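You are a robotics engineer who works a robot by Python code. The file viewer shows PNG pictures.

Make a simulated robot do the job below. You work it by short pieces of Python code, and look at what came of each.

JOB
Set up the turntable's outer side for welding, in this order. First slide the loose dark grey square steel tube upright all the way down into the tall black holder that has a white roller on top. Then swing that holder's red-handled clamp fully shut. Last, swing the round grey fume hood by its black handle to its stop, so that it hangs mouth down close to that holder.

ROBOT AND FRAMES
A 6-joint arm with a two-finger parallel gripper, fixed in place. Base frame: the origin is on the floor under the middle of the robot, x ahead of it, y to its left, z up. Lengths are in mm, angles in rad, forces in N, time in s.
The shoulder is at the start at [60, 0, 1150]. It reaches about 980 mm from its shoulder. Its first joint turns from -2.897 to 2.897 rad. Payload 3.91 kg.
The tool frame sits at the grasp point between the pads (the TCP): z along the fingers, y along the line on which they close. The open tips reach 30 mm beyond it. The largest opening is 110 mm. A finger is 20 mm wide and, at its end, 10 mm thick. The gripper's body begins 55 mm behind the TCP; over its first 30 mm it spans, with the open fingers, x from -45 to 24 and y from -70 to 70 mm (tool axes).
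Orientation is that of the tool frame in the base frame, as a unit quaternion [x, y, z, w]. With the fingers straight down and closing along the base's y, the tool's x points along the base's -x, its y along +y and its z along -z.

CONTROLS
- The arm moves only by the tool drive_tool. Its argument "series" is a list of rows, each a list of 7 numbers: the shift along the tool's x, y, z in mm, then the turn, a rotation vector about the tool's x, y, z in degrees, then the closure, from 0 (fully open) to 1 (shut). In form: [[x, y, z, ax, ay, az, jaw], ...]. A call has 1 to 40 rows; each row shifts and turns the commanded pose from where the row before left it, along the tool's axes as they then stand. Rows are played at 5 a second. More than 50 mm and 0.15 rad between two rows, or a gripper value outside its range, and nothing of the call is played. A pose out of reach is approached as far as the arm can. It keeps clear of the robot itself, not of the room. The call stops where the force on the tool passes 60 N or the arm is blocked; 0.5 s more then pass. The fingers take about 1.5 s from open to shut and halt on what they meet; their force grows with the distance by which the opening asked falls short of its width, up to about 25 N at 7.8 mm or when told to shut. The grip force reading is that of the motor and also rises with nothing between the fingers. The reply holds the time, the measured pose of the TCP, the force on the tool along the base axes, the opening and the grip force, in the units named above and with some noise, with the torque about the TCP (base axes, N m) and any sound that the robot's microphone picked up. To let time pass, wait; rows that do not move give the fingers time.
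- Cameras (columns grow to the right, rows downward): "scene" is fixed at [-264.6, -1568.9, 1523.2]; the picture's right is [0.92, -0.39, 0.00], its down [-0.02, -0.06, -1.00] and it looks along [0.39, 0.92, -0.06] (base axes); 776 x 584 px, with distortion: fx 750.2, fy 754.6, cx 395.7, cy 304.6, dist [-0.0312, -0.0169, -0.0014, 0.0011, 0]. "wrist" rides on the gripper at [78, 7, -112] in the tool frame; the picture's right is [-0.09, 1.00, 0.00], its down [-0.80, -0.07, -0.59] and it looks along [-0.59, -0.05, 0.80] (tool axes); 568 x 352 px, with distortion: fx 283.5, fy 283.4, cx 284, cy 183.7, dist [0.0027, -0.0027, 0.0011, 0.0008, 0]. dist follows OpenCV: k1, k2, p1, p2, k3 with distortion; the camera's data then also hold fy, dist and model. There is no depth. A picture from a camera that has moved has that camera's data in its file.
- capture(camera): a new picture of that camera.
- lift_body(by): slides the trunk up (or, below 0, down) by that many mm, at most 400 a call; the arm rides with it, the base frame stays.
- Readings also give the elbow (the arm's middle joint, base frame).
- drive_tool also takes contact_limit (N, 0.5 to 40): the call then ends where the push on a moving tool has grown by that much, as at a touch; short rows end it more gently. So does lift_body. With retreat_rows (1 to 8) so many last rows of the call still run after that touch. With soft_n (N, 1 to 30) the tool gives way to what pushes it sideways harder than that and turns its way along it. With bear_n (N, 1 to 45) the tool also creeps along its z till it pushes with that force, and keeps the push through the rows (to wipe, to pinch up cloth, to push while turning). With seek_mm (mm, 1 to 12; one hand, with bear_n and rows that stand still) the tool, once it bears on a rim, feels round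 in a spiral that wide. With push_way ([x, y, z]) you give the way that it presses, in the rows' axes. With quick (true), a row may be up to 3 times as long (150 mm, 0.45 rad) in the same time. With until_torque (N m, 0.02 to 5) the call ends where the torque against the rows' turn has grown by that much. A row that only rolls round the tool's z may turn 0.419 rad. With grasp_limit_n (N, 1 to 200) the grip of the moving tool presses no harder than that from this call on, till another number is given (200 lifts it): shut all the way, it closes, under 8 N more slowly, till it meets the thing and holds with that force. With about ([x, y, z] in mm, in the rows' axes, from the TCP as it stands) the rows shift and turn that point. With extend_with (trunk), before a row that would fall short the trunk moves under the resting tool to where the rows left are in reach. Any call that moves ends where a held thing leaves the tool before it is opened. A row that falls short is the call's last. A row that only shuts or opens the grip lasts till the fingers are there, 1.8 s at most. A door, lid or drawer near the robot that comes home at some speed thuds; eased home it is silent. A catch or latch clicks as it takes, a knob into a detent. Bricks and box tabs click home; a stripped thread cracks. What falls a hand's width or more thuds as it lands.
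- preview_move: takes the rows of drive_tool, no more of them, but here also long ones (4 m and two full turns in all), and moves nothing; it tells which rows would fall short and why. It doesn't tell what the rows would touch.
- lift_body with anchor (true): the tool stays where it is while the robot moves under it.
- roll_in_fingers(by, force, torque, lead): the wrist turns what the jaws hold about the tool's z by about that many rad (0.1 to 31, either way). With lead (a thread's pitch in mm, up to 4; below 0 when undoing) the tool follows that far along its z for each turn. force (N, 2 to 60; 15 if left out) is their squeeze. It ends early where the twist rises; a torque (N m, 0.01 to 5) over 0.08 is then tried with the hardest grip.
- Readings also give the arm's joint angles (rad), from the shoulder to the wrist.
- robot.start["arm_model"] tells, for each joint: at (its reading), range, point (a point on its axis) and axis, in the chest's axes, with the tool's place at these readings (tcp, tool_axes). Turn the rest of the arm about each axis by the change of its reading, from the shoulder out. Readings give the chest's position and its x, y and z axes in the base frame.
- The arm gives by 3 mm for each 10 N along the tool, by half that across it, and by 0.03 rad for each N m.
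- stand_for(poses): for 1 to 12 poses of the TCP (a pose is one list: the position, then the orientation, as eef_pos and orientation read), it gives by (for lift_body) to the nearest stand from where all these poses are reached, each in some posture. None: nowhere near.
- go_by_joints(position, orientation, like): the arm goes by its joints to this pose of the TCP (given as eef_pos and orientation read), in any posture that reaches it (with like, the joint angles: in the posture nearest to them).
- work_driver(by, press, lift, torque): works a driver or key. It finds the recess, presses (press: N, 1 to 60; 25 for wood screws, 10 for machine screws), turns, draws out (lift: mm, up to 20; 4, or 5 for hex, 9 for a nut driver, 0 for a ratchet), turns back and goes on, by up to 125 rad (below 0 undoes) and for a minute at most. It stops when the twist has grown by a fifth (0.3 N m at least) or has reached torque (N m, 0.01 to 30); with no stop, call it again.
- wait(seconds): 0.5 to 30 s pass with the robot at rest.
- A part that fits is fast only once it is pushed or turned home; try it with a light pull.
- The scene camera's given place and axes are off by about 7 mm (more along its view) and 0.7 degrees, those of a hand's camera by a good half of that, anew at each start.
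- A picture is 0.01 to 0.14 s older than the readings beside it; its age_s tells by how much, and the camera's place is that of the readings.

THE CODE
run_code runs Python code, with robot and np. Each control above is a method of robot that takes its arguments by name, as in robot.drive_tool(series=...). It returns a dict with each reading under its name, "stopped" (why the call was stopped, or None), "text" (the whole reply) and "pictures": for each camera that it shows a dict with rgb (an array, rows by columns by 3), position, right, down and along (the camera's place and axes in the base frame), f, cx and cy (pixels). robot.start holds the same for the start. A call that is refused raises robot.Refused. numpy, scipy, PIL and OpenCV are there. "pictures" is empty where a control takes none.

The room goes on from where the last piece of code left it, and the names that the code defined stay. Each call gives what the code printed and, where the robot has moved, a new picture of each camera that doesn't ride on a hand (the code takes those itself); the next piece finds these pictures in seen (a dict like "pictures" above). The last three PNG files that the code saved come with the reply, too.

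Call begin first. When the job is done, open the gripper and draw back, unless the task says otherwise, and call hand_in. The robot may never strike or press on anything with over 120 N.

Request:
begin()

```text
The code runs in /workdir/runs/start0.
time_s: 0.0
eef_pos: [336.0, 100.8, 1488.4]
orientation: [-0.001, 1.0, 0.0, 0.0]
wrist_force: [-0.2, 0.0, -0.2]
ft_torque: [-0.02, 0.06, -0.02]
opening: 109.6
grasp_force: 0.1
joint angles: [-0.353, -0.213, 0.0, 1.484, 0.0, 1.871, 0.353]
elbow: [15.3, -15.6, 1553.5]
trunk travel left (down, up): [-575.0, 35.0]
chest position: [-0.4, -0.2, 1149.5]
chest axes: [[1.0, -0.0002, 0.0], [0.0002, 1.0, 0.0], [0.0, 0.0, 1.0]]
at 0 s; pictures: scene
```

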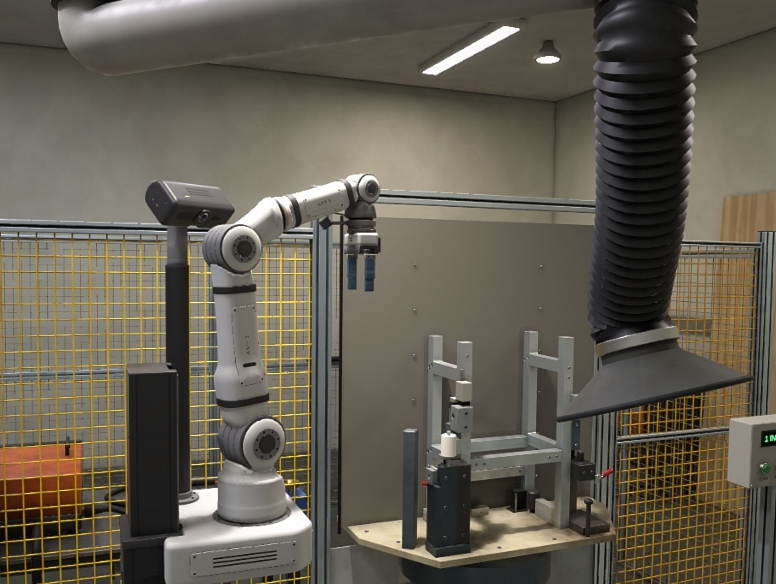

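```python
from PIL import Image
import json
print({k:v for k,v in robot.start.items() if k not in('pictures',)})
r=robot.capture(camera='wrist')
p=r['pictures']['wrist']
print({k:v for k,v in p.items() if k!='rgb'})
Image.fromarray(p['rgb']).resize((1136,704),Image.LANCZOS).save('w.png')
s=robot.start['pictures']['scene']
print({k:v for k,v in s.items() if k!='rgb'})
Image.fromarray(s['rgb']).crop((330,300,660,584)).resize((1320,1136),Image.LANCZOS).save('s.png')
```

```text
{'stopped': None, 'text': 'time_s: 0.0\neef_pos: [336.0, 100.8, 1488.4]\norientation: [-0.001, 1.0, 0.0, 0.0]\nwrist_force: [-0.2, 0.0, -0.2]\nft_torque: [-0.02, 0.06, -0.02]\nopening: 109.6\ngrasp_force: 0.1\njoint angles: [-0.353, -0.213, 0.0, 1.484, 0.0, 1.871, 0.353]\nelbow: [15.3, -15.6, 1553.5]\ntrunk travel left (down, up): [-575.0, 35.0]\nchest position: [-0.4, -0.2, 1149.5]\nchest axes: [[1.0, -0.0002, 0.0], [0.0002, 1.0, 0.0], [0.0, 0.0, 1.0]]', 'time_s': 0.0, 'eef_pos': [336.0, 100.8, 1488.4], 'orientation': [-0.001, 1.0, 0.0, 0.0], 'wrist_force': [-0.2, 0.0, -0.2], 'ft_torque': [-0.02, 0.06, -0.02], 'opening': 109.6, 'grasp_force': 0.1, 'joint angles': [-0.353, -0.213, 0.0, 1.484, 0.0, 1.871, 0.353], 'elbow': [15.3, -15.6, 1553.5], 'trunk travel left (down, up)': [-575.0, 35.0], 'chest position': [-0.4, -0.2, 1149.5], 'chest axes': [[1.0, -0.0002, 0.0], [0.0002, 1.0, 0.0], [0.0, 0.0, 1.0]], 'arm_model': {'at': [-0.35256, -0.21363, 0.0, 1.48405, -0.00017, 1.87099, 0.35256], 'range': [[-2.86234, 2.86234], [-1.46608, 2.05949], [0.0, 0.0], [0.03491, 2.56563], [-2.86234, 2.86234], [-2.00713, 2.00713], [-3.00197, 3.00197]], 'point': [[60.0, 0.0, -159.8], [60.0, 0.0, 0.2], [36.1, -8.8, 117.4], [15.1, -16.6, 399.1], [110.7, 18.6, 470.2], [336.3, 101.6, 544.6], [336.3, 101.6, 474.6]], 'axis': [[0.0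, 0.0, -1.0], [-0.3453, 0.9385, 0.0], [0.0, 0.0, 0.0], [-0.3453, 0.9385, 0.0], [0.8965, 0.3298, 0.2958], [-0.3452, 0.9385, -0.0001], [0.0001, -0.0001, -1.0]], 'slides': [False, False, False, False, False, False, False], 'tcp': [336.3, 101.6, 339.6], 'tool_axes': [[-1.0, 0.0, -0.0001], [0.0, 1.0, -0.0001], [0.0001, -0.0001, -1.0]]}}
{'position': array([ 257.3,  109.2, 1602. ]), 'right': array([ 0.0891,  0.996 , -0.0015]), 'down': array([ 0.8008, -0.0707,  0.5948]), 'along': array([ 0.5923, -0.0542, -0.804 ]), 'f': 283.5, 'cx': 284.0, 'cy': 183.7, 'fy': 283.4, 'dist': array([ 0.0027, -0.0027,  0.0011,  0.0008,  0.    ]), 'model': 'radial', 'age_s': 0.02}
{'position': array([ -264.6, -1568.9,  1523.2]), 'right': array([ 0.9215, -0.3883,  0.    ]), 'down': array([-0.0247, -0.0587, -0.998 ]), 'along': array([ 0.3875,  0.9197, -0.0636]), 'f': 750.2, 'cx': 395.7, 'cy': 304.6, 'fy': 754.6, 'dist': array([-0.0312, -0.0169, -0.0014,  0.0011,  0.    ]), 'model': 'radial', 'age_s': 0.078}
at 0 s; pictures: w.png, s.png
```

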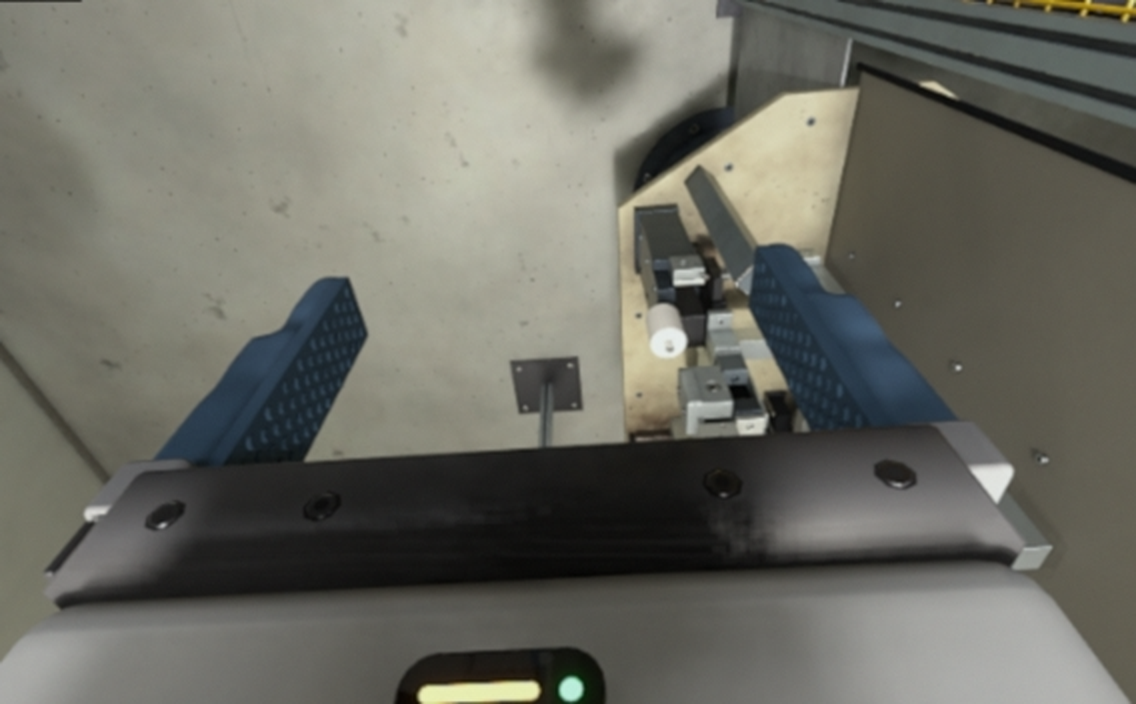

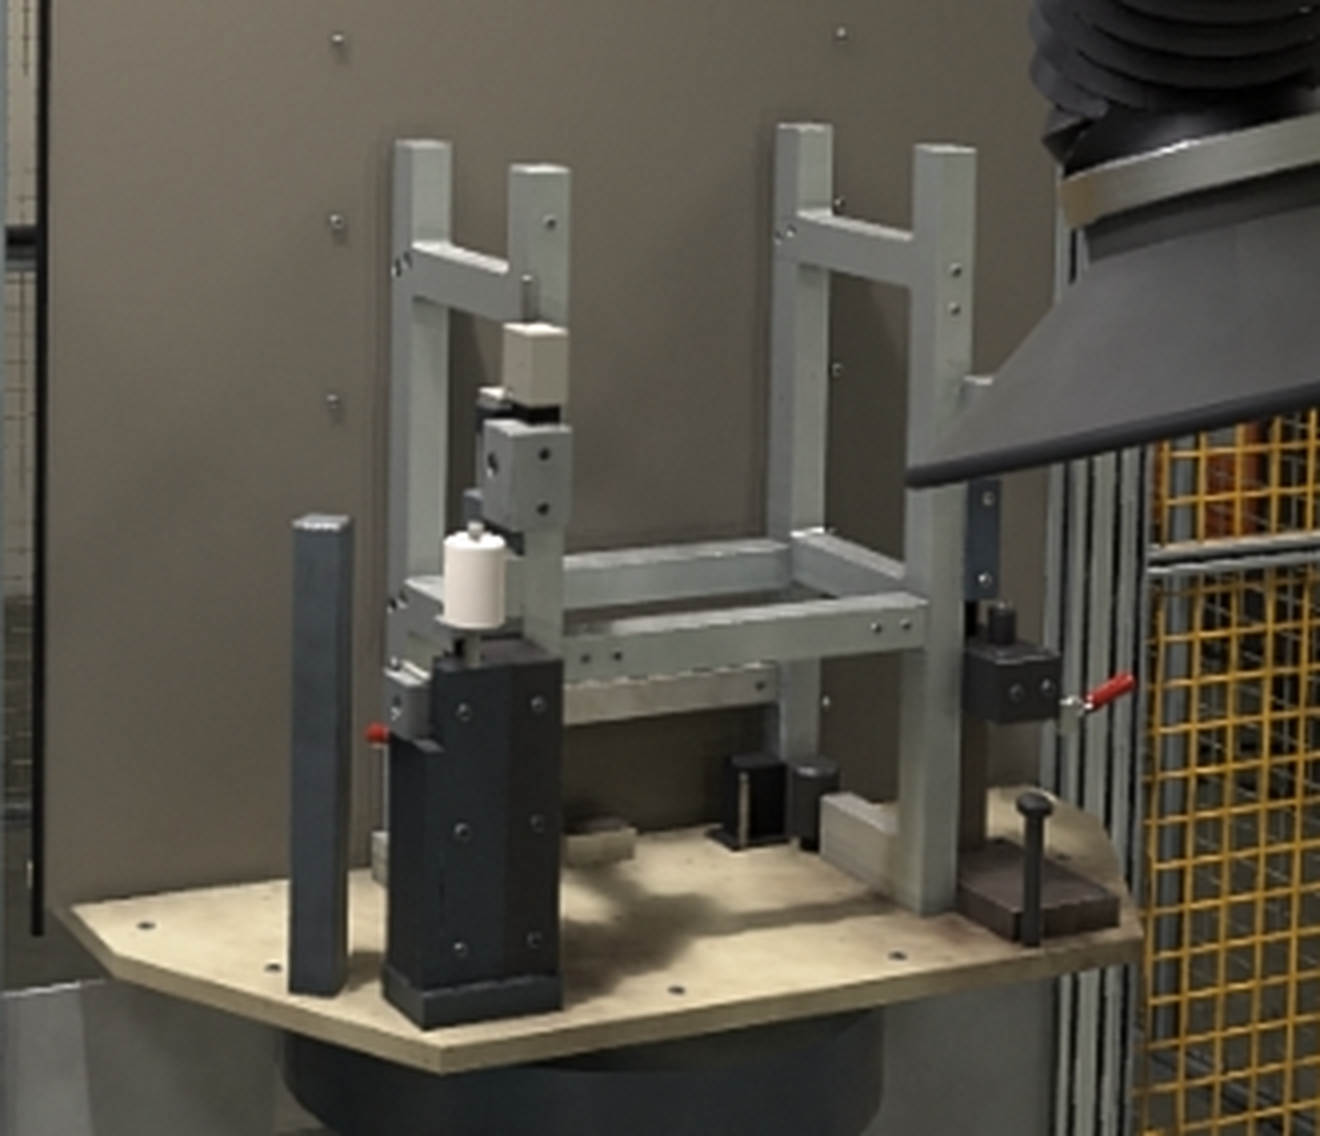

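```python
import cv2
from scipy.spatial.transform import Rotation as R
def ray(p,u,v):
    K=np.array([[p['f'],0,p['cx']],[0,p.get('fy',p['f']),p['cy']],[0,0,1]])
    xy=cv2.undistortPoints(np.array([[[u,v]]],float),K,np.array(p['dist'],float))[0,0]
    d=xy[0]*np.array(p['right'])+xy[1]*np.array(p['down'])+np.array(p['along'])
    return np.array(p['position'],float),d/np.linalg.norm(d)
def proj(p,X):
    X=np.atleast_2d(np.array(X,float))-np.array(p['position'])
    M=np.array([p['right'],p['down'],p['along']])
    c=X@M.T
    K=np.array([[p['f'],0,p['cx']],[0,p.get('fy',p['f']),p['cy']],[0,0,1]])
    return cv2.projectPoints(c,np.zeros(3),np.zeros(3),K,np.array(p['dist'],float))[0][:,0]
def tri(*obs):
    A=np.zeros((3,3));b=np.zeros(3);rs=[]
    for p,u,v in obs:
        o,d=ray(p,u,v);M=np.eye(3)-np.outer(d,d);A+=M;b+=M@o;rs.append((o,M))
    X=np.linalg.solve(A,b)
    return X.round(1),[round(float(np.linalg.norm(M@(X-o))),1) for o,M in rs]
def onz(p,u,v,z):
    o,d=ray(p,u,v);return (o+d*(z-o[2])/d[2]).round(1)
S0=s;W0=p
def sc(x,y): return (330+(x+.5)/4-.5,300+(y+.5)/4-.5)
print('roller top',tri((S0,*sc(475,525)),(W0,334.5,173)))
print('tube top',tri((S0,*sc(323,522)),(W0,377,141)))
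print('tube bottom',tri((S0,*sc(300,992)),(W0,346,87)))
print('table corner',tri((S0,*sc(440,1047)),(W0,309,104)))
print('table corner2',tri((S0,*sc(112,960)),(W0,391,47)))
print('hole',tri((S0,*sc(146,926)),(W0,405,60.5)))
print('hole',tri((S0,*sc(273,967)),(W0,364,83.5)))
print('hole',tri((S0,*sc(677,990)),(W0,319,157.5)))
```

```text
roller top (array([ 631.2,  191.5, 1063.6]), [2.1, 2.1])
tube top (array([ 562.3,  283.6, 1052.2]), [2.7, 2.7])
tube bottom (array([544.3, 273.2, 729.3]), [6.1, 6.1])
table corner (array([592. , 158.3, 726. ]), [3.2, 3.2])
table corner2 (array([448. , 396.7, 721. ]), [2.5, 2.5])
hole (array([488.8, 440.4, 724.9]), [1.1, 1.1])
hole (array([543. , 326.8, 727. ]), [2.4, 2.4])
hole (array([791.4, 187.3, 724.9]), [5.5, 5.5])
at 0 s; pictures: none, as the robot has not moved
```

```python
last=r
def state():
    global last
    last=robot.wait(seconds=0.5);return last
def pose(r=None):
    r=r or last
    return np.array(r['eef_pos'],float),R.from_quat(r['orientation'])
def brief(r):
    P,Q=pose(r)
    print('t',r['time_s'],'pos',P,'z',Q.as_matrix()[:,2].round(3),'y',Q.as_matrix()[:,1].round(3),'F',r['wrist_force'],'T',r['ft_torque'],'open',r['opening'],'gf',r['grasp_force'],'stop',r['stopped'])
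    print('   q',r['joint angles'],'elbow',r['elbow'],'trunk',r['trunk travel left (down, up)'], [l for l in r['text'].split('\n') if 'sound' in l.lower() or 'hear' in l.lower()])
def frame(z,y):
    z=np.array(z,float);z/=np.linalg.norm(z);y=np.array(y,float);y-=z*(y@z);y/=np.linalg.norm(y)
    return R.from_matrix(np.column_stack([np.cross(y,z),y,z]))
JAW=0.0
def rows_to(P1,Q1,P0,Q0,step=30,astep=0.1,jaw=None,n=None):
    jaw=JAW if jaw is None else jaw
    P1=np.array(P1,float)
    rv=(Q0.inv()*Q1).as_rotvec()
    n=n or max(1,int(np.ceil(max(np.linalg.norm(P1-P0)/step,np.linalg.norm(rv)/astep))))
    rows=[];Q=Q0
    for i in range(n):
        d=Q.inv().apply((P1-P0)/n)
        rows.append([*map(float,d),*map(float,np.degrees(rv/n)),jaw]);Q=Q*R.from_rotvec(rv/n)
    return rows
def move(P1,Q1=None,step=30,astep=0.1,jaw=None,show=True,**kw):
    global last
    P0,Q0=pose();Q1=Q0 if Q1 is None else Q1
    rows=rows_to(P1,Q1,P0,Q0,step,astep,jaw)
    for i in range(0,len(rows),40):
        last=robot.drive_tool(series=rows[i:i+40],**kw)
        if last['stopped']:break
    if show:brief(last)
    return last
def prev(P1,Q1=None):
    P0,Q0=pose();Q1=Q0 if Q1 is None else Q1
    rows=rows_to(P1,Q1,P0,Q0,45,0.14)
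    print(robot.preview_move(series=rows[:40])['text'])
def shot(name='w.png',cam='wrist',k=2,crop=None):
    r=robot.capture(camera=cam);p=r['pictures'][cam]
    if name: save(p,name,k,crop)
    return p
def save(p,name,k=2,crop=None):
    im=Image.fromarray(p['rgb'])
    if crop: im=im.crop(crop)
    im.resize((int(im.width*k),int(im.height*k)),Image.LANCZOS).save(name)
DOWN=frame([0,0,-1],[0,1,0])
prev([420,180,1250],DOWN)
```

```text
Traceback (most recent call last):
  File "code3", line 49, in <module>
    prev([420,180,1250],DOWN)
    ~~~~^^^^^^^^^^^^^^^^^^^^^
  File "code3", line 37, in prev
    P0,Q0=pose();Q1=Q0 if Q1 is None else Q1
          ~~~~^^
  File "code3", line 8, in pose
    return np.array(r['eef_pos'],float),R.from_quat(r['orientation'])
                    ~^^^^^^^^^^^
KeyError: 'eef_pos'
at 0 s; pictures: none, as the robot has not moved
```

```python
state()
prev([420,180,1250],DOWN)
move([420,180,1250],DOWN)
W1=shot()
```

```text
every row is in reach
t 2.8 pos [ 420.   179.6 1249. ] z [ 0.    -0.002 -1.   ] y [-0.002  1.    -0.002] F [-0.1, -1.3, -0.3] T [0.01, -0.02, -0.03] open 109.6 gf 0.0 stop None
   q [-0.464, 0.014, 0.0, 1.915, 0.0, 1.213, 0.464] elbow [101.0, 20.3, 1548.7] trunk [-575.0, 35.0] []
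at 3 s; pictures: scene, w.png
```

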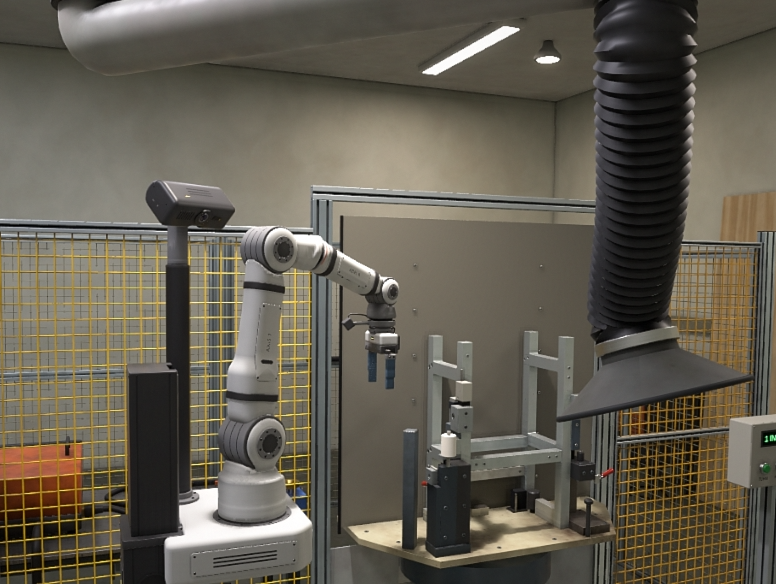

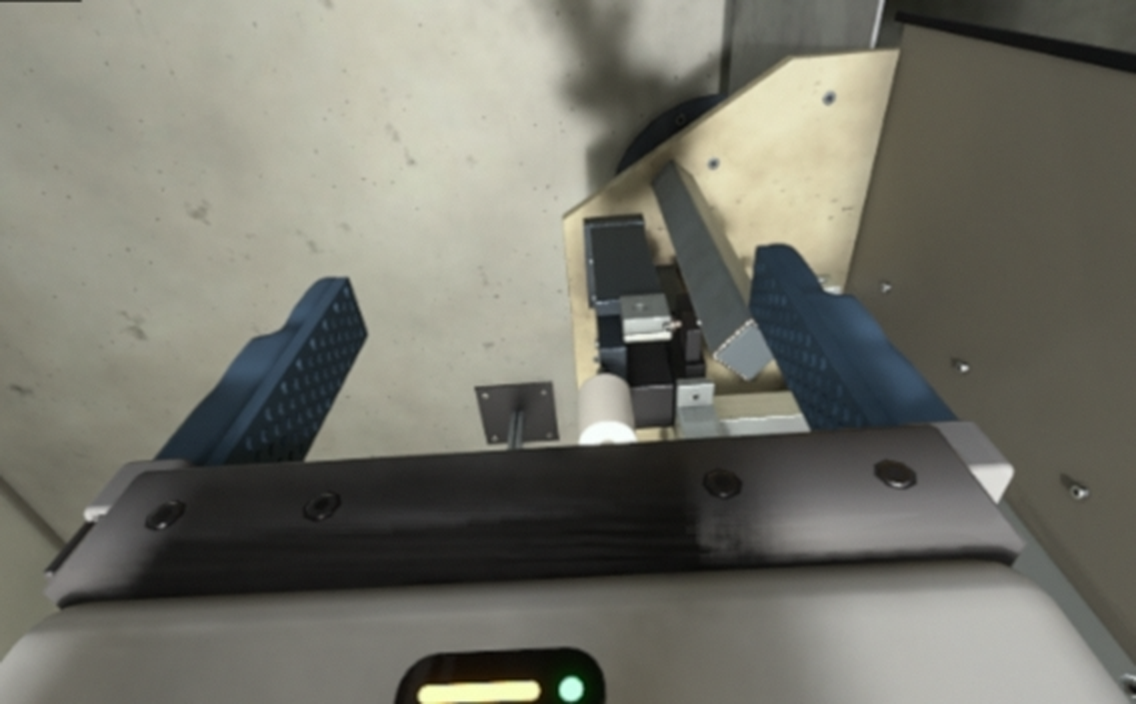

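```python
move([400,130,1300],frame([0,0,-1],[1,0,0]))
move([400,130,1300],frame([0,0,-1],[0.05,-1,0]))
Qv=frame([0.9,0.25,-0.3],[0.25,-0.9,0])
prev([420,130,1280],Qv)
```

```text
t 6.4 pos [ 400.7  131.  1302. ] z [ 0.003  0.003 -1.   ] y [ 1.    -0.008  0.003] F [0.1, 0.1, 0.3] T [0.03, 0.0, 0.01] open 109.6 gf 0.1 stop None
   q [-0.367, -0.108, 0.0, 1.901, 0.003, 1.346, 1.943] elbow [54.8, -2.7, 1550.5] trunk [-575.0, 35.0] []
t 9.0 pos [ 401.2  127.8 1300.6] z [-0.006  0.007 -1.   ] y [ 0.466 -0.885 -0.009] F [-0.4, -0.8, 0.7] T [-0.05, 0.02, -0.03] open 109.6 gf 0.1 stop None
   q [-0.356, -0.105, 0.0, 1.901, 0.007, 1.349, 3.011] elbow [55.7, -1.6, 1551.9] trunk [-575.0, 35.0] []
would fall short: row 2, 5, 10 (row 2: joint 6 at its end (1 is at the shoulder); short by 2.0 mm and 0.07 rad; the last pose is in reach with the trunk moved by -50.0 mm; with extend_with the robot looks for a place from which the rows are in reach)
at 9 s; pictures: scene
```

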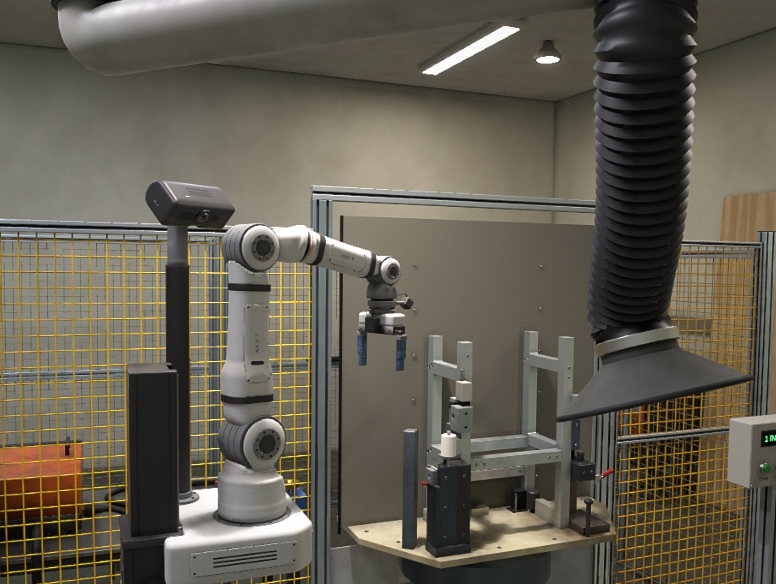

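```python
AM=robot.start['arm_model']
at=np.array(AM['at']);rng=np.array(AM['range']);pts=np.array(AM['point']);axs=np.array(AM['axis'])
tcp0=np.array(AM['tcp']);R0=np.array(AM['tool_axes']).T
def fk(q,cz=None,allp=False):
    cz=last['chest position'][2] if cz is None else cz
    Rm=np.eye(3);t=np.zeros(3);P=[]
    for i in range(7):
        P.append(Rm@pts[i]+t+[0,0,cz])
        if i==2: continue
        a=axs[i]/np.linalg.norm(axs[i])
        Ri=R.from_rotvec(a*(q[i]-at[i])).as_matrix()
        t=Rm@(pts[i]-Ri@pts[i])+t;Rm=Rm@Ri
    X=Rm@tcp0+t+[0,0,cz]
    if allp: return np.array(P+[X])
    return X,R.from_matrix(Rm@R0)
from scipy.optimize import least_squares
idx=[0,1,3,4,5,6]
def ik(P,Q,q0=None,cz=None):
    q0=np.array(last['joint angles'] if q0 is None else q0,float)
    def f(x):
        q=np.zeros(7);q[idx]=x;X,Qq=fk(q,cz)
        return np.r_[(X-P),300*(Qq*Q.inv()).as_rotvec()]
    lo,hi=rng[idx,0],rng[idx,1]
    s=least_squares(f,np.clip(q0[idx],lo+1e-3,hi-1e-3),bounds=(lo,hi))
    q=np.zeros(7);q[idx]=s.x
    return q.round(3),round(float(np.linalg.norm(s.fun)),1)
def ikall(P,Q,cz=None,n=24):
    out=[];rs=np.random.RandomState(0)
    for i in range(n):
        q0=rs.uniform(rng[:,0],rng[:,1]+1e-9);q0[0]=-np.arctan2(P[1],P[0]-60)
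        q,e=ik(np.array(P,float),Q,q0,cz)
        if e<2 and not any(np.abs(q-o).max()<0.05 for o in out): out.append(q)
    return out
print(fk(last['joint angles'])[0],last['eef_pos'])
Qv=frame([0.75,0.3,-0.55],[0.4,-0.8,0.3])
print(ik(np.array([450,110,1300]),Qv))
for q in ikall([450,110,1300],Qv):print(q)
```

```text
[ 400.71995587  128.12603749 1300.59099438] [401.2, 127.8, 1300.6]
(array([-0.2  , -0.384,  0.   ,  2.383,  0.707,  0.231,  2.032]), 0.0)
[-0.2   -0.384  0.     2.383 -2.436 -0.231 -1.109]
[-0.2   -0.384  0.     2.383  0.707  0.231  2.032]
at 9 s; pictures: none, as the robot has not moved
```

```python
CAMP=np.array([78,7,-112.]);CAMR=np.array([[-0.0891,0.996,0.0015],[-0.8008,-0.0707,-0.5948],[-0.5923,-0.0542,0.804]]).T
P0_,Q0_=pose(robot.start)
CAMP=Q0_.inv().apply(W0['position']-P0_);CAMR=Q0_.inv().as_matrix()@np.array([W0['right'],W0['down'],W0['along']]).T
print(CAMP,CAMR)
def lookpose(C,T,up=[0,0,1],v=110):
    C=np.array(C,float);d=np.array(T,float)-C;d/=np.linalg.norm(d)
    rt=np.cross(d,up);rt/=np.linalg.norm(rt);dn=np.cross(d,rt)
    M=np.column_stack([rt,dn,d])@R.from_rotvec([-np.arctan((183.7-v)/283.5),0,0]).as_matrix()
    Q=R.from_matrix(M@CAMR.T)
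    return C-Q.apply(CAMP),Q
for up in ([0,0,1],[0.3,-0.5,1],[0.5,-1,0.5],[-0.3,0.5,1]):
    P,Q=lookpose([400,60,1350],[660,240,1080],up)
    print(up,P.round(),Q.as_matrix()[:,2].round(2),ikall(P,Q))
```

```text
[  78.68304262    8.55738304 -113.6       ] [[-0.09109182 -0.800657   -0.59219042]
 [ 0.99581981 -0.07230146 -0.05538449]
 [ 0.0015     -0.5948      0.804     ]]
[0, 0, 1] [ 467.  108. 1239.] [ 0.78  0.54 -0.32] [array([ 0.01 , -0.172,  0.   ,  2.566, -1.001, -0.706, -2.584]), array([ 0.01 , -0.172,  0.   ,  2.566,  2.14 ,  0.706,  0.558])]
[0.3, -0.5, 1] [ 460.  126. 1244.] [ 0.87  0.32 -0.38] []
[0.5, -1, 0.5] [ 464.  141. 1258.] [ 0.83  0.14 -0.53] [array([-0.453, -0.263,  0.   ,  2.437, -1.649,  0.245, -0.364]), array([-0.452, -0.263,  0.   ,  2.437,  1.492, -0.245,  2.778])]
[-0.3, 0.5, 1] [ 481.   95. 1243.] [ 0.61  0.69 -0.37] [array([ 0.161, -0.075,  0.   ,  2.421,  1.673,  0.908,  0.271]), array([ 0.161, -0.075,  0.   ,  2.421, -1.469, -0.908, -2.87 ])]
at 9 s; pictures: none, as the robot has not moved
```

```python
print('blockhole',tri((S0,*sc(492,464)),(W0,356,193.5)))
move([400,130,1300],frame([0,0,-1],[1,0,0]))
move([400,130,1300],DOWN)
P,Q=lookpose([330,40,1300],[660,240,1100],[0,0,-1],v=120)
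print(P,Q.as_matrix()[:,2],ik(P,Q))
P,Q=lookpose([430,60,1330],[660,240,1050],[0,0,-1],v=120)
print(P,Q.as_matrix()[:,2],ik(P,Q))
prev(P,Q)
```

```text
blockhole (array([ 668.7,  236.8, 1093.8]), [4.1, 4.1])
t 11.6 pos [ 398.7  131.  1300.3] z [ 0.003  0.    -1.   ] y [1.    0.008 0.003] F [-0.6, 0.0, 0.0] T [0.0, 0.02, -0.02] open 109.6 gf 0.1 stop None
   q [-0.368, -0.11, 0.0, 1.908, -0.003, 1.342, 1.934] elbow [54.1, -2.9, 1548.6] trunk [-575.0, 35.0] []
t 15.1 pos [ 400.2  129.6 1299.4] z [-0.004 -0.002 -1.   ] y [ 0.008  1.    -0.002] F [0.5, 0.5, 0.4] T [-0.05, 0.02, -0.02] open 109.6 gf 0.0 stop None
   q [-0.365, -0.105, 0.0, 1.904, 0.0, 1.344, 0.374] elbow [56.8, -1.4, 1551.3] trunk [-575.0, 35.0] []
[ 444.21516723  107.83736872 1260.98465712] [ 0.53474579  0.32585847 -0.77965582] (array([-0.148, -0.277,  0.   ,  2.289,  0.488,  0.545, -0.833]), 0.0)
[ 522.41386358  130.82098653 1255.07820287] [ 0.29886291  0.23581499 -0.92470117] (array([-0.203,  0.036,  0.   ,  1.918,  0.23 ,  0.848, -0.676]), 0.0)
every row is in reach
at 15 s; pictures: scene
```

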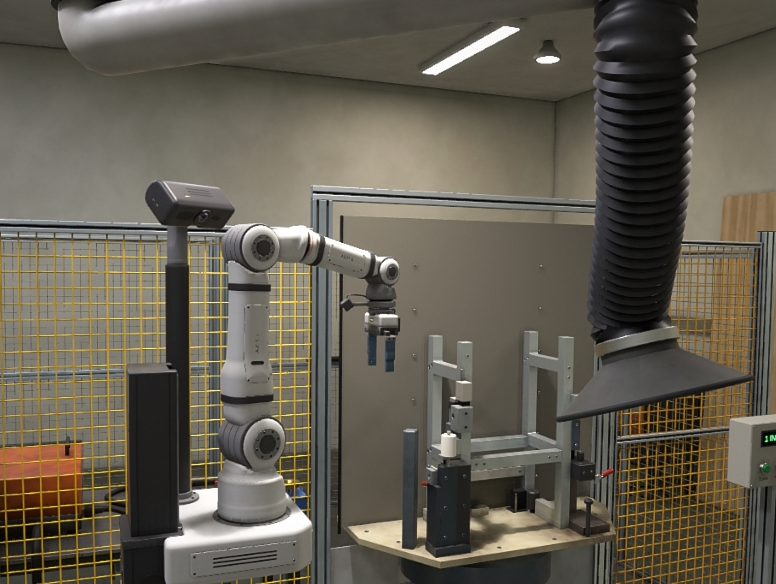

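```python
P,Q=lookpose([380,80,1280],[660,240,1090],[0,0,-1],v=120)
move(P,Q);state()
W2=shot(None);Image.fromarray(W2['rgb']).rotate(180).resize((1704,1056),Image.LANCZOS).save('w2.png')
P,Q=lookpose([560,60,1330],[640,230,1000],[-0.5,-1,0],v=120)
print(P,Q.as_matrix()[:,2],ik(P,Q))
```

```text
t 17.4 pos [ 493.1  144.  1234.7] z [ 0.505  0.291 -0.813] y [-0.56   0.827 -0.052] F [0.9, -0.2, -0.3] T [-0.02, -0.02, -0.02] open 109.6 gf 0.1 stop None
   q [-0.25, -0.094, 0.0, 2.18, 0.356, 0.478, -0.634] elbow [58.7, -0.4, 1551.9] trunk [-575.0, 35.0] []
[ 600.14076508  140.81684094 1224.99253741] [ 0.0318914   0.09731179 -0.99474286] (array([-0.223,  0.38 ,  0.   ,  1.504,  0.094,  1.206, -1.006]), 0.0)
at 18 s; pictures: scene, w2.png
```

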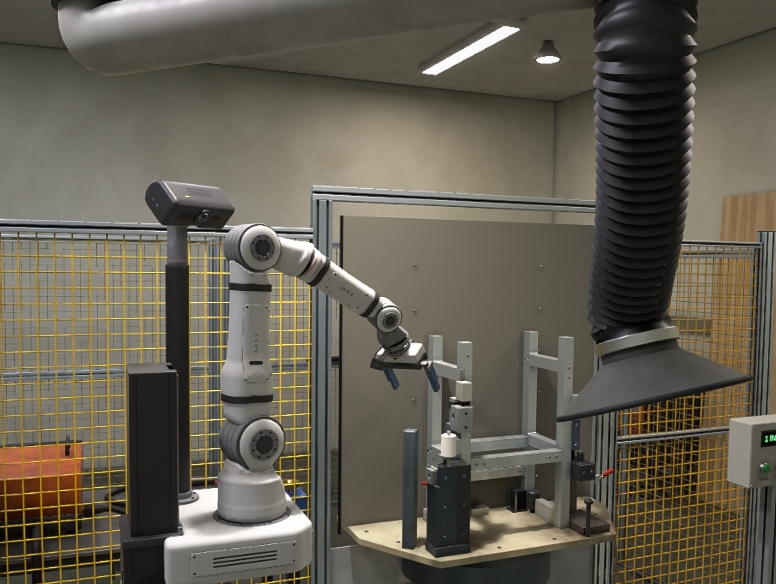

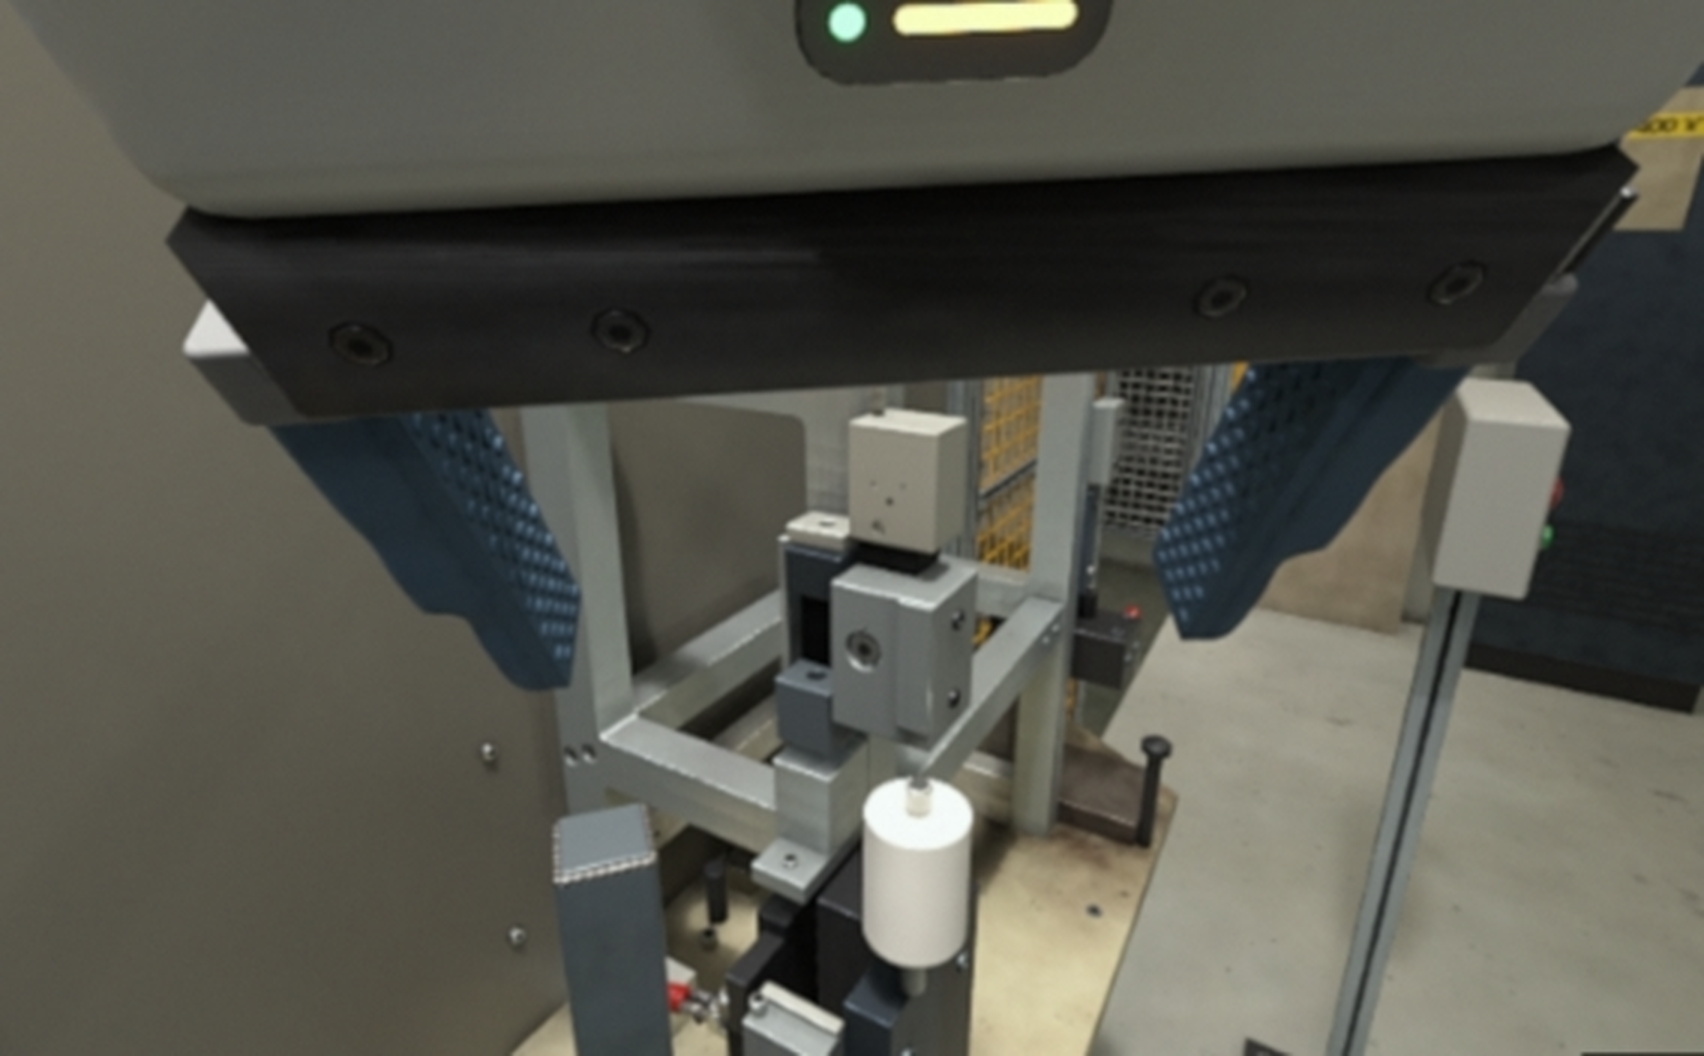

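```python
def up3(p,name,crop=None,k=3):
    # picture turned by 180 deg
    im=Image.fromarray(p['rgb']).rotate(180)
    if crop: im=im.crop(crop)
    im.resize((int(im.width*k),int(im.height*k)),Image.LANCZOS).save(name)
def un(x,y,k=3,x0=0,y0=0): return (567-(x0+(x+.5)/k-.5),351-(y0+(y+.5)/k-.5))
print('cream top front corner',tri((S0,*sc(527,330)),(W2,*un(938,435))))
print('roller pin',tri((S0,*sc(475,525)),(W2,*un(918,790))))
print('blockhole',tri((S0,*sc(492,464)),(W2,*un(862,650))))
move([570,210,1170],DOWN);state()
W3=shot(None);up3(W3,'w3.png')
```

```text
cream top front corner (array([ 680.1,  212.8, 1194.5]), [8.1, 8.1])
roller pin (array([ 637.5,  199.6, 1064.5]), [5.7, 5.7])
blockhole (array([ 673.7,  245.4, 1095.6]), [7.2, 7.2])
t 20.1 pos [ 572.3  208.9 1169.5] z [ 0.    -0.004 -1.   ] y [ 0.     1.    -0.004] F [-0.9, -0.9, -0.8] T [0.03, -0.03, -0.02] open 109.6 gf 0.1 stop None
   q [-0.389, 0.431, 0.0, 1.578, -0.003, 1.133, 0.393] elbow [249.0, 74.4, 1500.4] trunk [-575.0, 35.0] []
at 21 s; pictures: scene, w3.png
```

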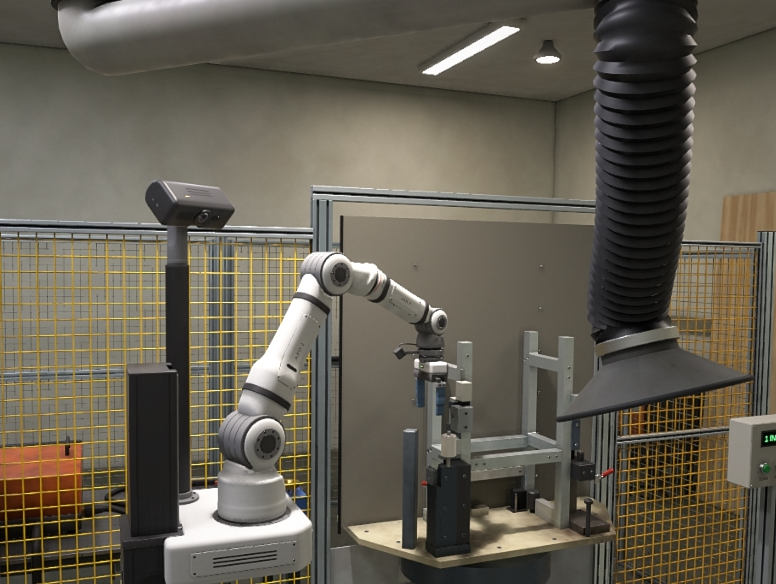

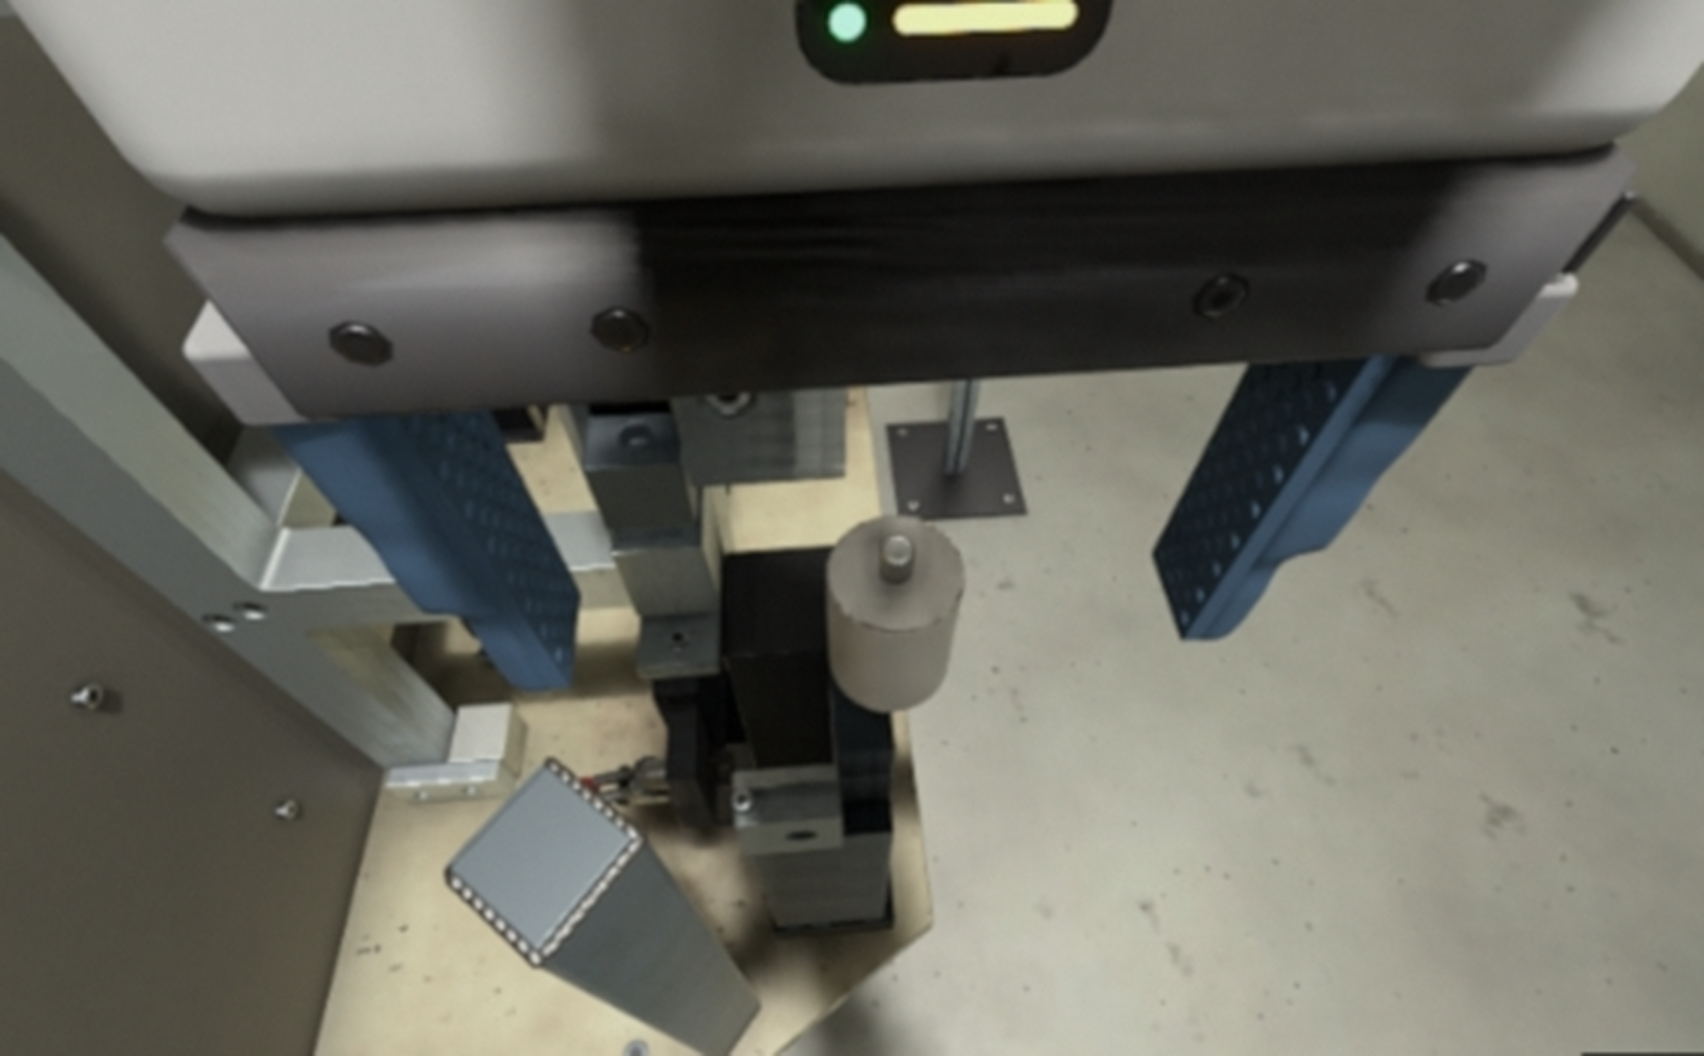

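```python
print('wall base',onz(W3,*un(385,780),725),onz(W3,*un(318,1050),725))
print('roller pin',tri((W3,*un(898,548)),(W2,*un(918,788)),(W0,334.5,173)))
c3=[(550,760),(643,838),(537,966),(446,877)]
c2=[(641,803),(655,858),(556,883),(556,821)]
for a,b in zip(c3,c2): print('tube',tri((W3,*un(*a)),(W2,*un(*b))))
print('screw',tri((W3,*un(742,800)),(W2,*un(757,1000))))
print('screw2',tri((W3,*un(678,638)),(W2,*un(790,860))))
print('wallscrew',tri((W3,*un(87,697)),(W2,*un(488,752))))
print('wallscrew',tri((W3,*un(286,808)),(W2,*un(517,937))))
P,Q=lookpose([480,370,1260],[630,240,950],[-1,0.6,0],v=115)
print(P,Q.as_matrix().round(2),ik(P,Q))
```

```text
wall base [705.2 501.4 725. ] [555.3 503.  725. ]
roller pin (array([ 620.4,  189.3, 1085.3]), [1.4, 1.0, 2.1])
tube (array([ 573.7,  281.8, 1075.2]), [0.8, 0.8])
tube (array([ 553.5,  257.4, 1075.4]), [1.6, 1.6])
tube (array([ 529. ,  278.6, 1074.7]), [1.9, 1.9])
tube (array([ 548.6,  300.5, 1076.9]), [2.0, 2.0])
screw (array([588.4, 243.2, 986.5]), [1.1, 1.1])
screw2 (array([ 643. ,  263.7, 1004.9]), [1.2, 1.2])
wallscrew (array([649. , 484.6, 983.5]), [1.7, 1.7])
wallscrew (array([651.8, 487.8, 840.5]), [1.3, 1.3])
[ 556.33838855  310.0675448  1161.25912069] [[-0.9   0.43  0.08]
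 [ 0.41  0.89 -0.17]
 [-0.15 -0.12 -0.98]] (array([-0.625,  0.535,  0.   ,  1.443, -0.204,  1.206,  1.142]), 0.0)
at 21 s; pictures: none, as the robot has not moved
```

```python
P,Q=lookpose([500,385,1270],[625,245,950],[-1,0.9,0],v=115)
print(P,ik(P,Q))
move(P,Q);state()
W4=shot(None);up3(W4,'w4.png')
```

```text
[ 563.9337714   317.07175384 1167.68951057] (array([-0.609,  0.554,  0.   ,  1.388, -0.147,  1.234,  1.298]), 0.0)
t 22.4 pos [ 563.6  319.1 1168.3] z [ 0.055 -0.134 -0.99 ] y [ 0.598  0.798 -0.075] F [0.4, -0.5, 0.0] T [0.0, -0.02, -0.03] open 109.6 gf 0.0 stop None
   q [-0.613, 0.555, 0.0, 1.388, -0.152, 1.232, 1.304] elbow [258.8, 141.3, 1467.9] trunk [-575.0, 35.0] []
at 23 s; pictures: scene, w4.png
```

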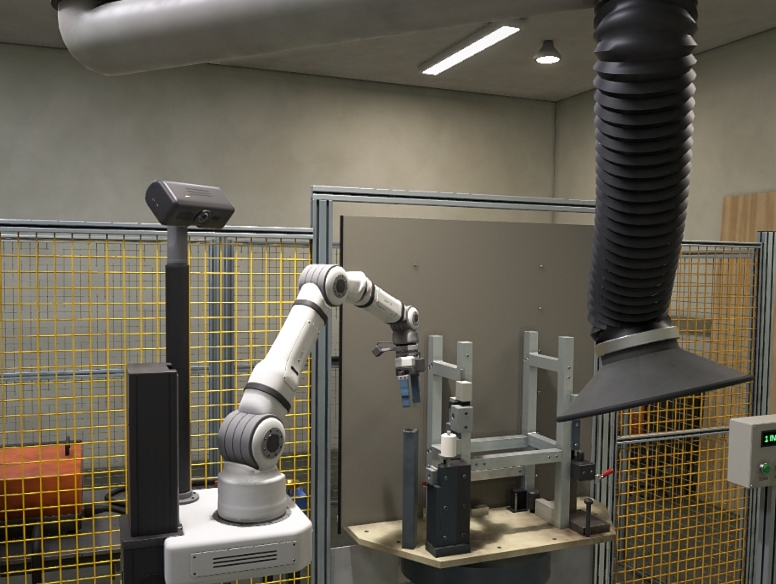

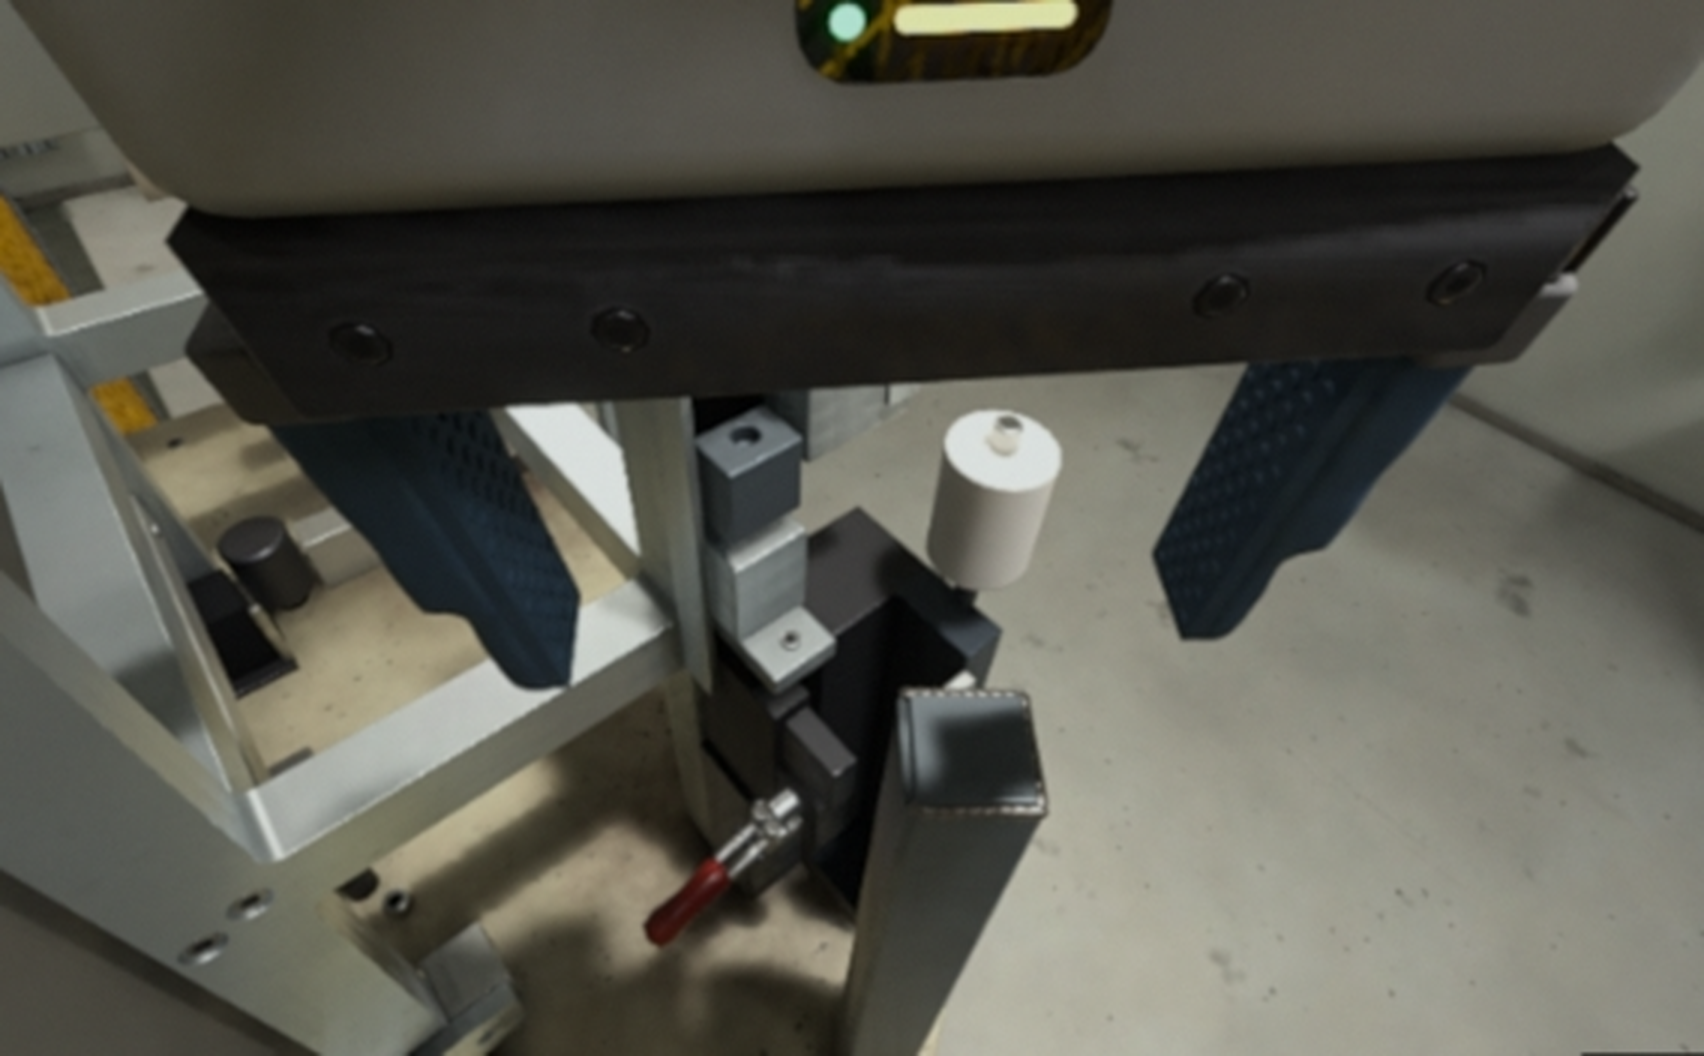

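```python
def shotn(n=3):
    ps=[robot.capture(camera='wrist')['pictures']['wrist'] for i in range(n)]
    p=dict(ps[-1]);p['f32']=np.mean([q['rgb'].astype(np.float32) for q in ps],0);p['rgb']=p['f32'].round().astype(np.uint8)
    for k in('position','right','down','along'):p[k]=np.mean([q[k] for q in ps],0)
    p['tool']=pose();return p
def zoom(p,name,x0,y0,w,h,k,g=0.55,marks=None,lines=None,rot=True):
    a=p.get('f32',p['rgb'].astype(np.float32))
    if rot:a=a[::-1,::-1]
    H,W=a.shape[:2]
    a=(np.clip(a/255,0,1)**g*255)[y0:y0+h,x0:x0+w]
    a=np.ascontiguousarray(np.clip(cv2.resize(a,None,fx=k,fy=k,interpolation=cv2.INTER_CUBIC),0,255).astype(np.uint8))
    def px(X):
        uv=proj(p,X)
        if rot: uv=np.array([W-1,H-1])-uv
        return ((uv-[x0,y0]+.5)*k-.5)
    if marks is not None:
        for u in px(marks): cv2.circle(a,(int(round(u[0])),int(round(u[1]))),3,(0,255,0),-1)
    for L in lines or []:
        u=px(L).round().astype(np.int32);cv2.polylines(a,[u],False,(255,0,255),1,cv2.LINE_AA)
    Image.fromarray(a).save(name)
W4=shotn();zoom(W4,'a.png',200,120,180,200,6)
move([585,225,1150],DOWN);state()
W5=shotn();zoom(W5,'b.png',180,130,200,200,6)
P,Q=lookpose([535,110,1240],[615,225,980],[-0.7,-1,0],v=115)
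print(P,Q.as_matrix().round(2),ik(P,Q))
```

```text
t 24.6 pos [ 583.5  222.9 1150.6] z [ 0.002  0.006 -1.   ] y [0.002 1.    0.006] F [-0.3, 0.1, 0.8] T [0.0, 0.01, 0.01] open 109.6 gf 0.1 stop None
   q [-0.401, 0.489, 0.0, 1.545, 0.005, 1.105, 0.398] elbow [264.3, 88.9, 1485.6] trunk [-575.0, 35.0] []
[ 587.18909666  182.78205867 1134.41458374] [[-0.49 -0.87  0.05]
 [-0.86  0.5   0.08]
 [-0.09 -0.01 -1.  ]] (array([-0.312,  0.442,  0.   ,  1.664,  0.073,  0.962, -0.779]), 0.0)
at 25 s; pictures: scene, a.png, b.png
```

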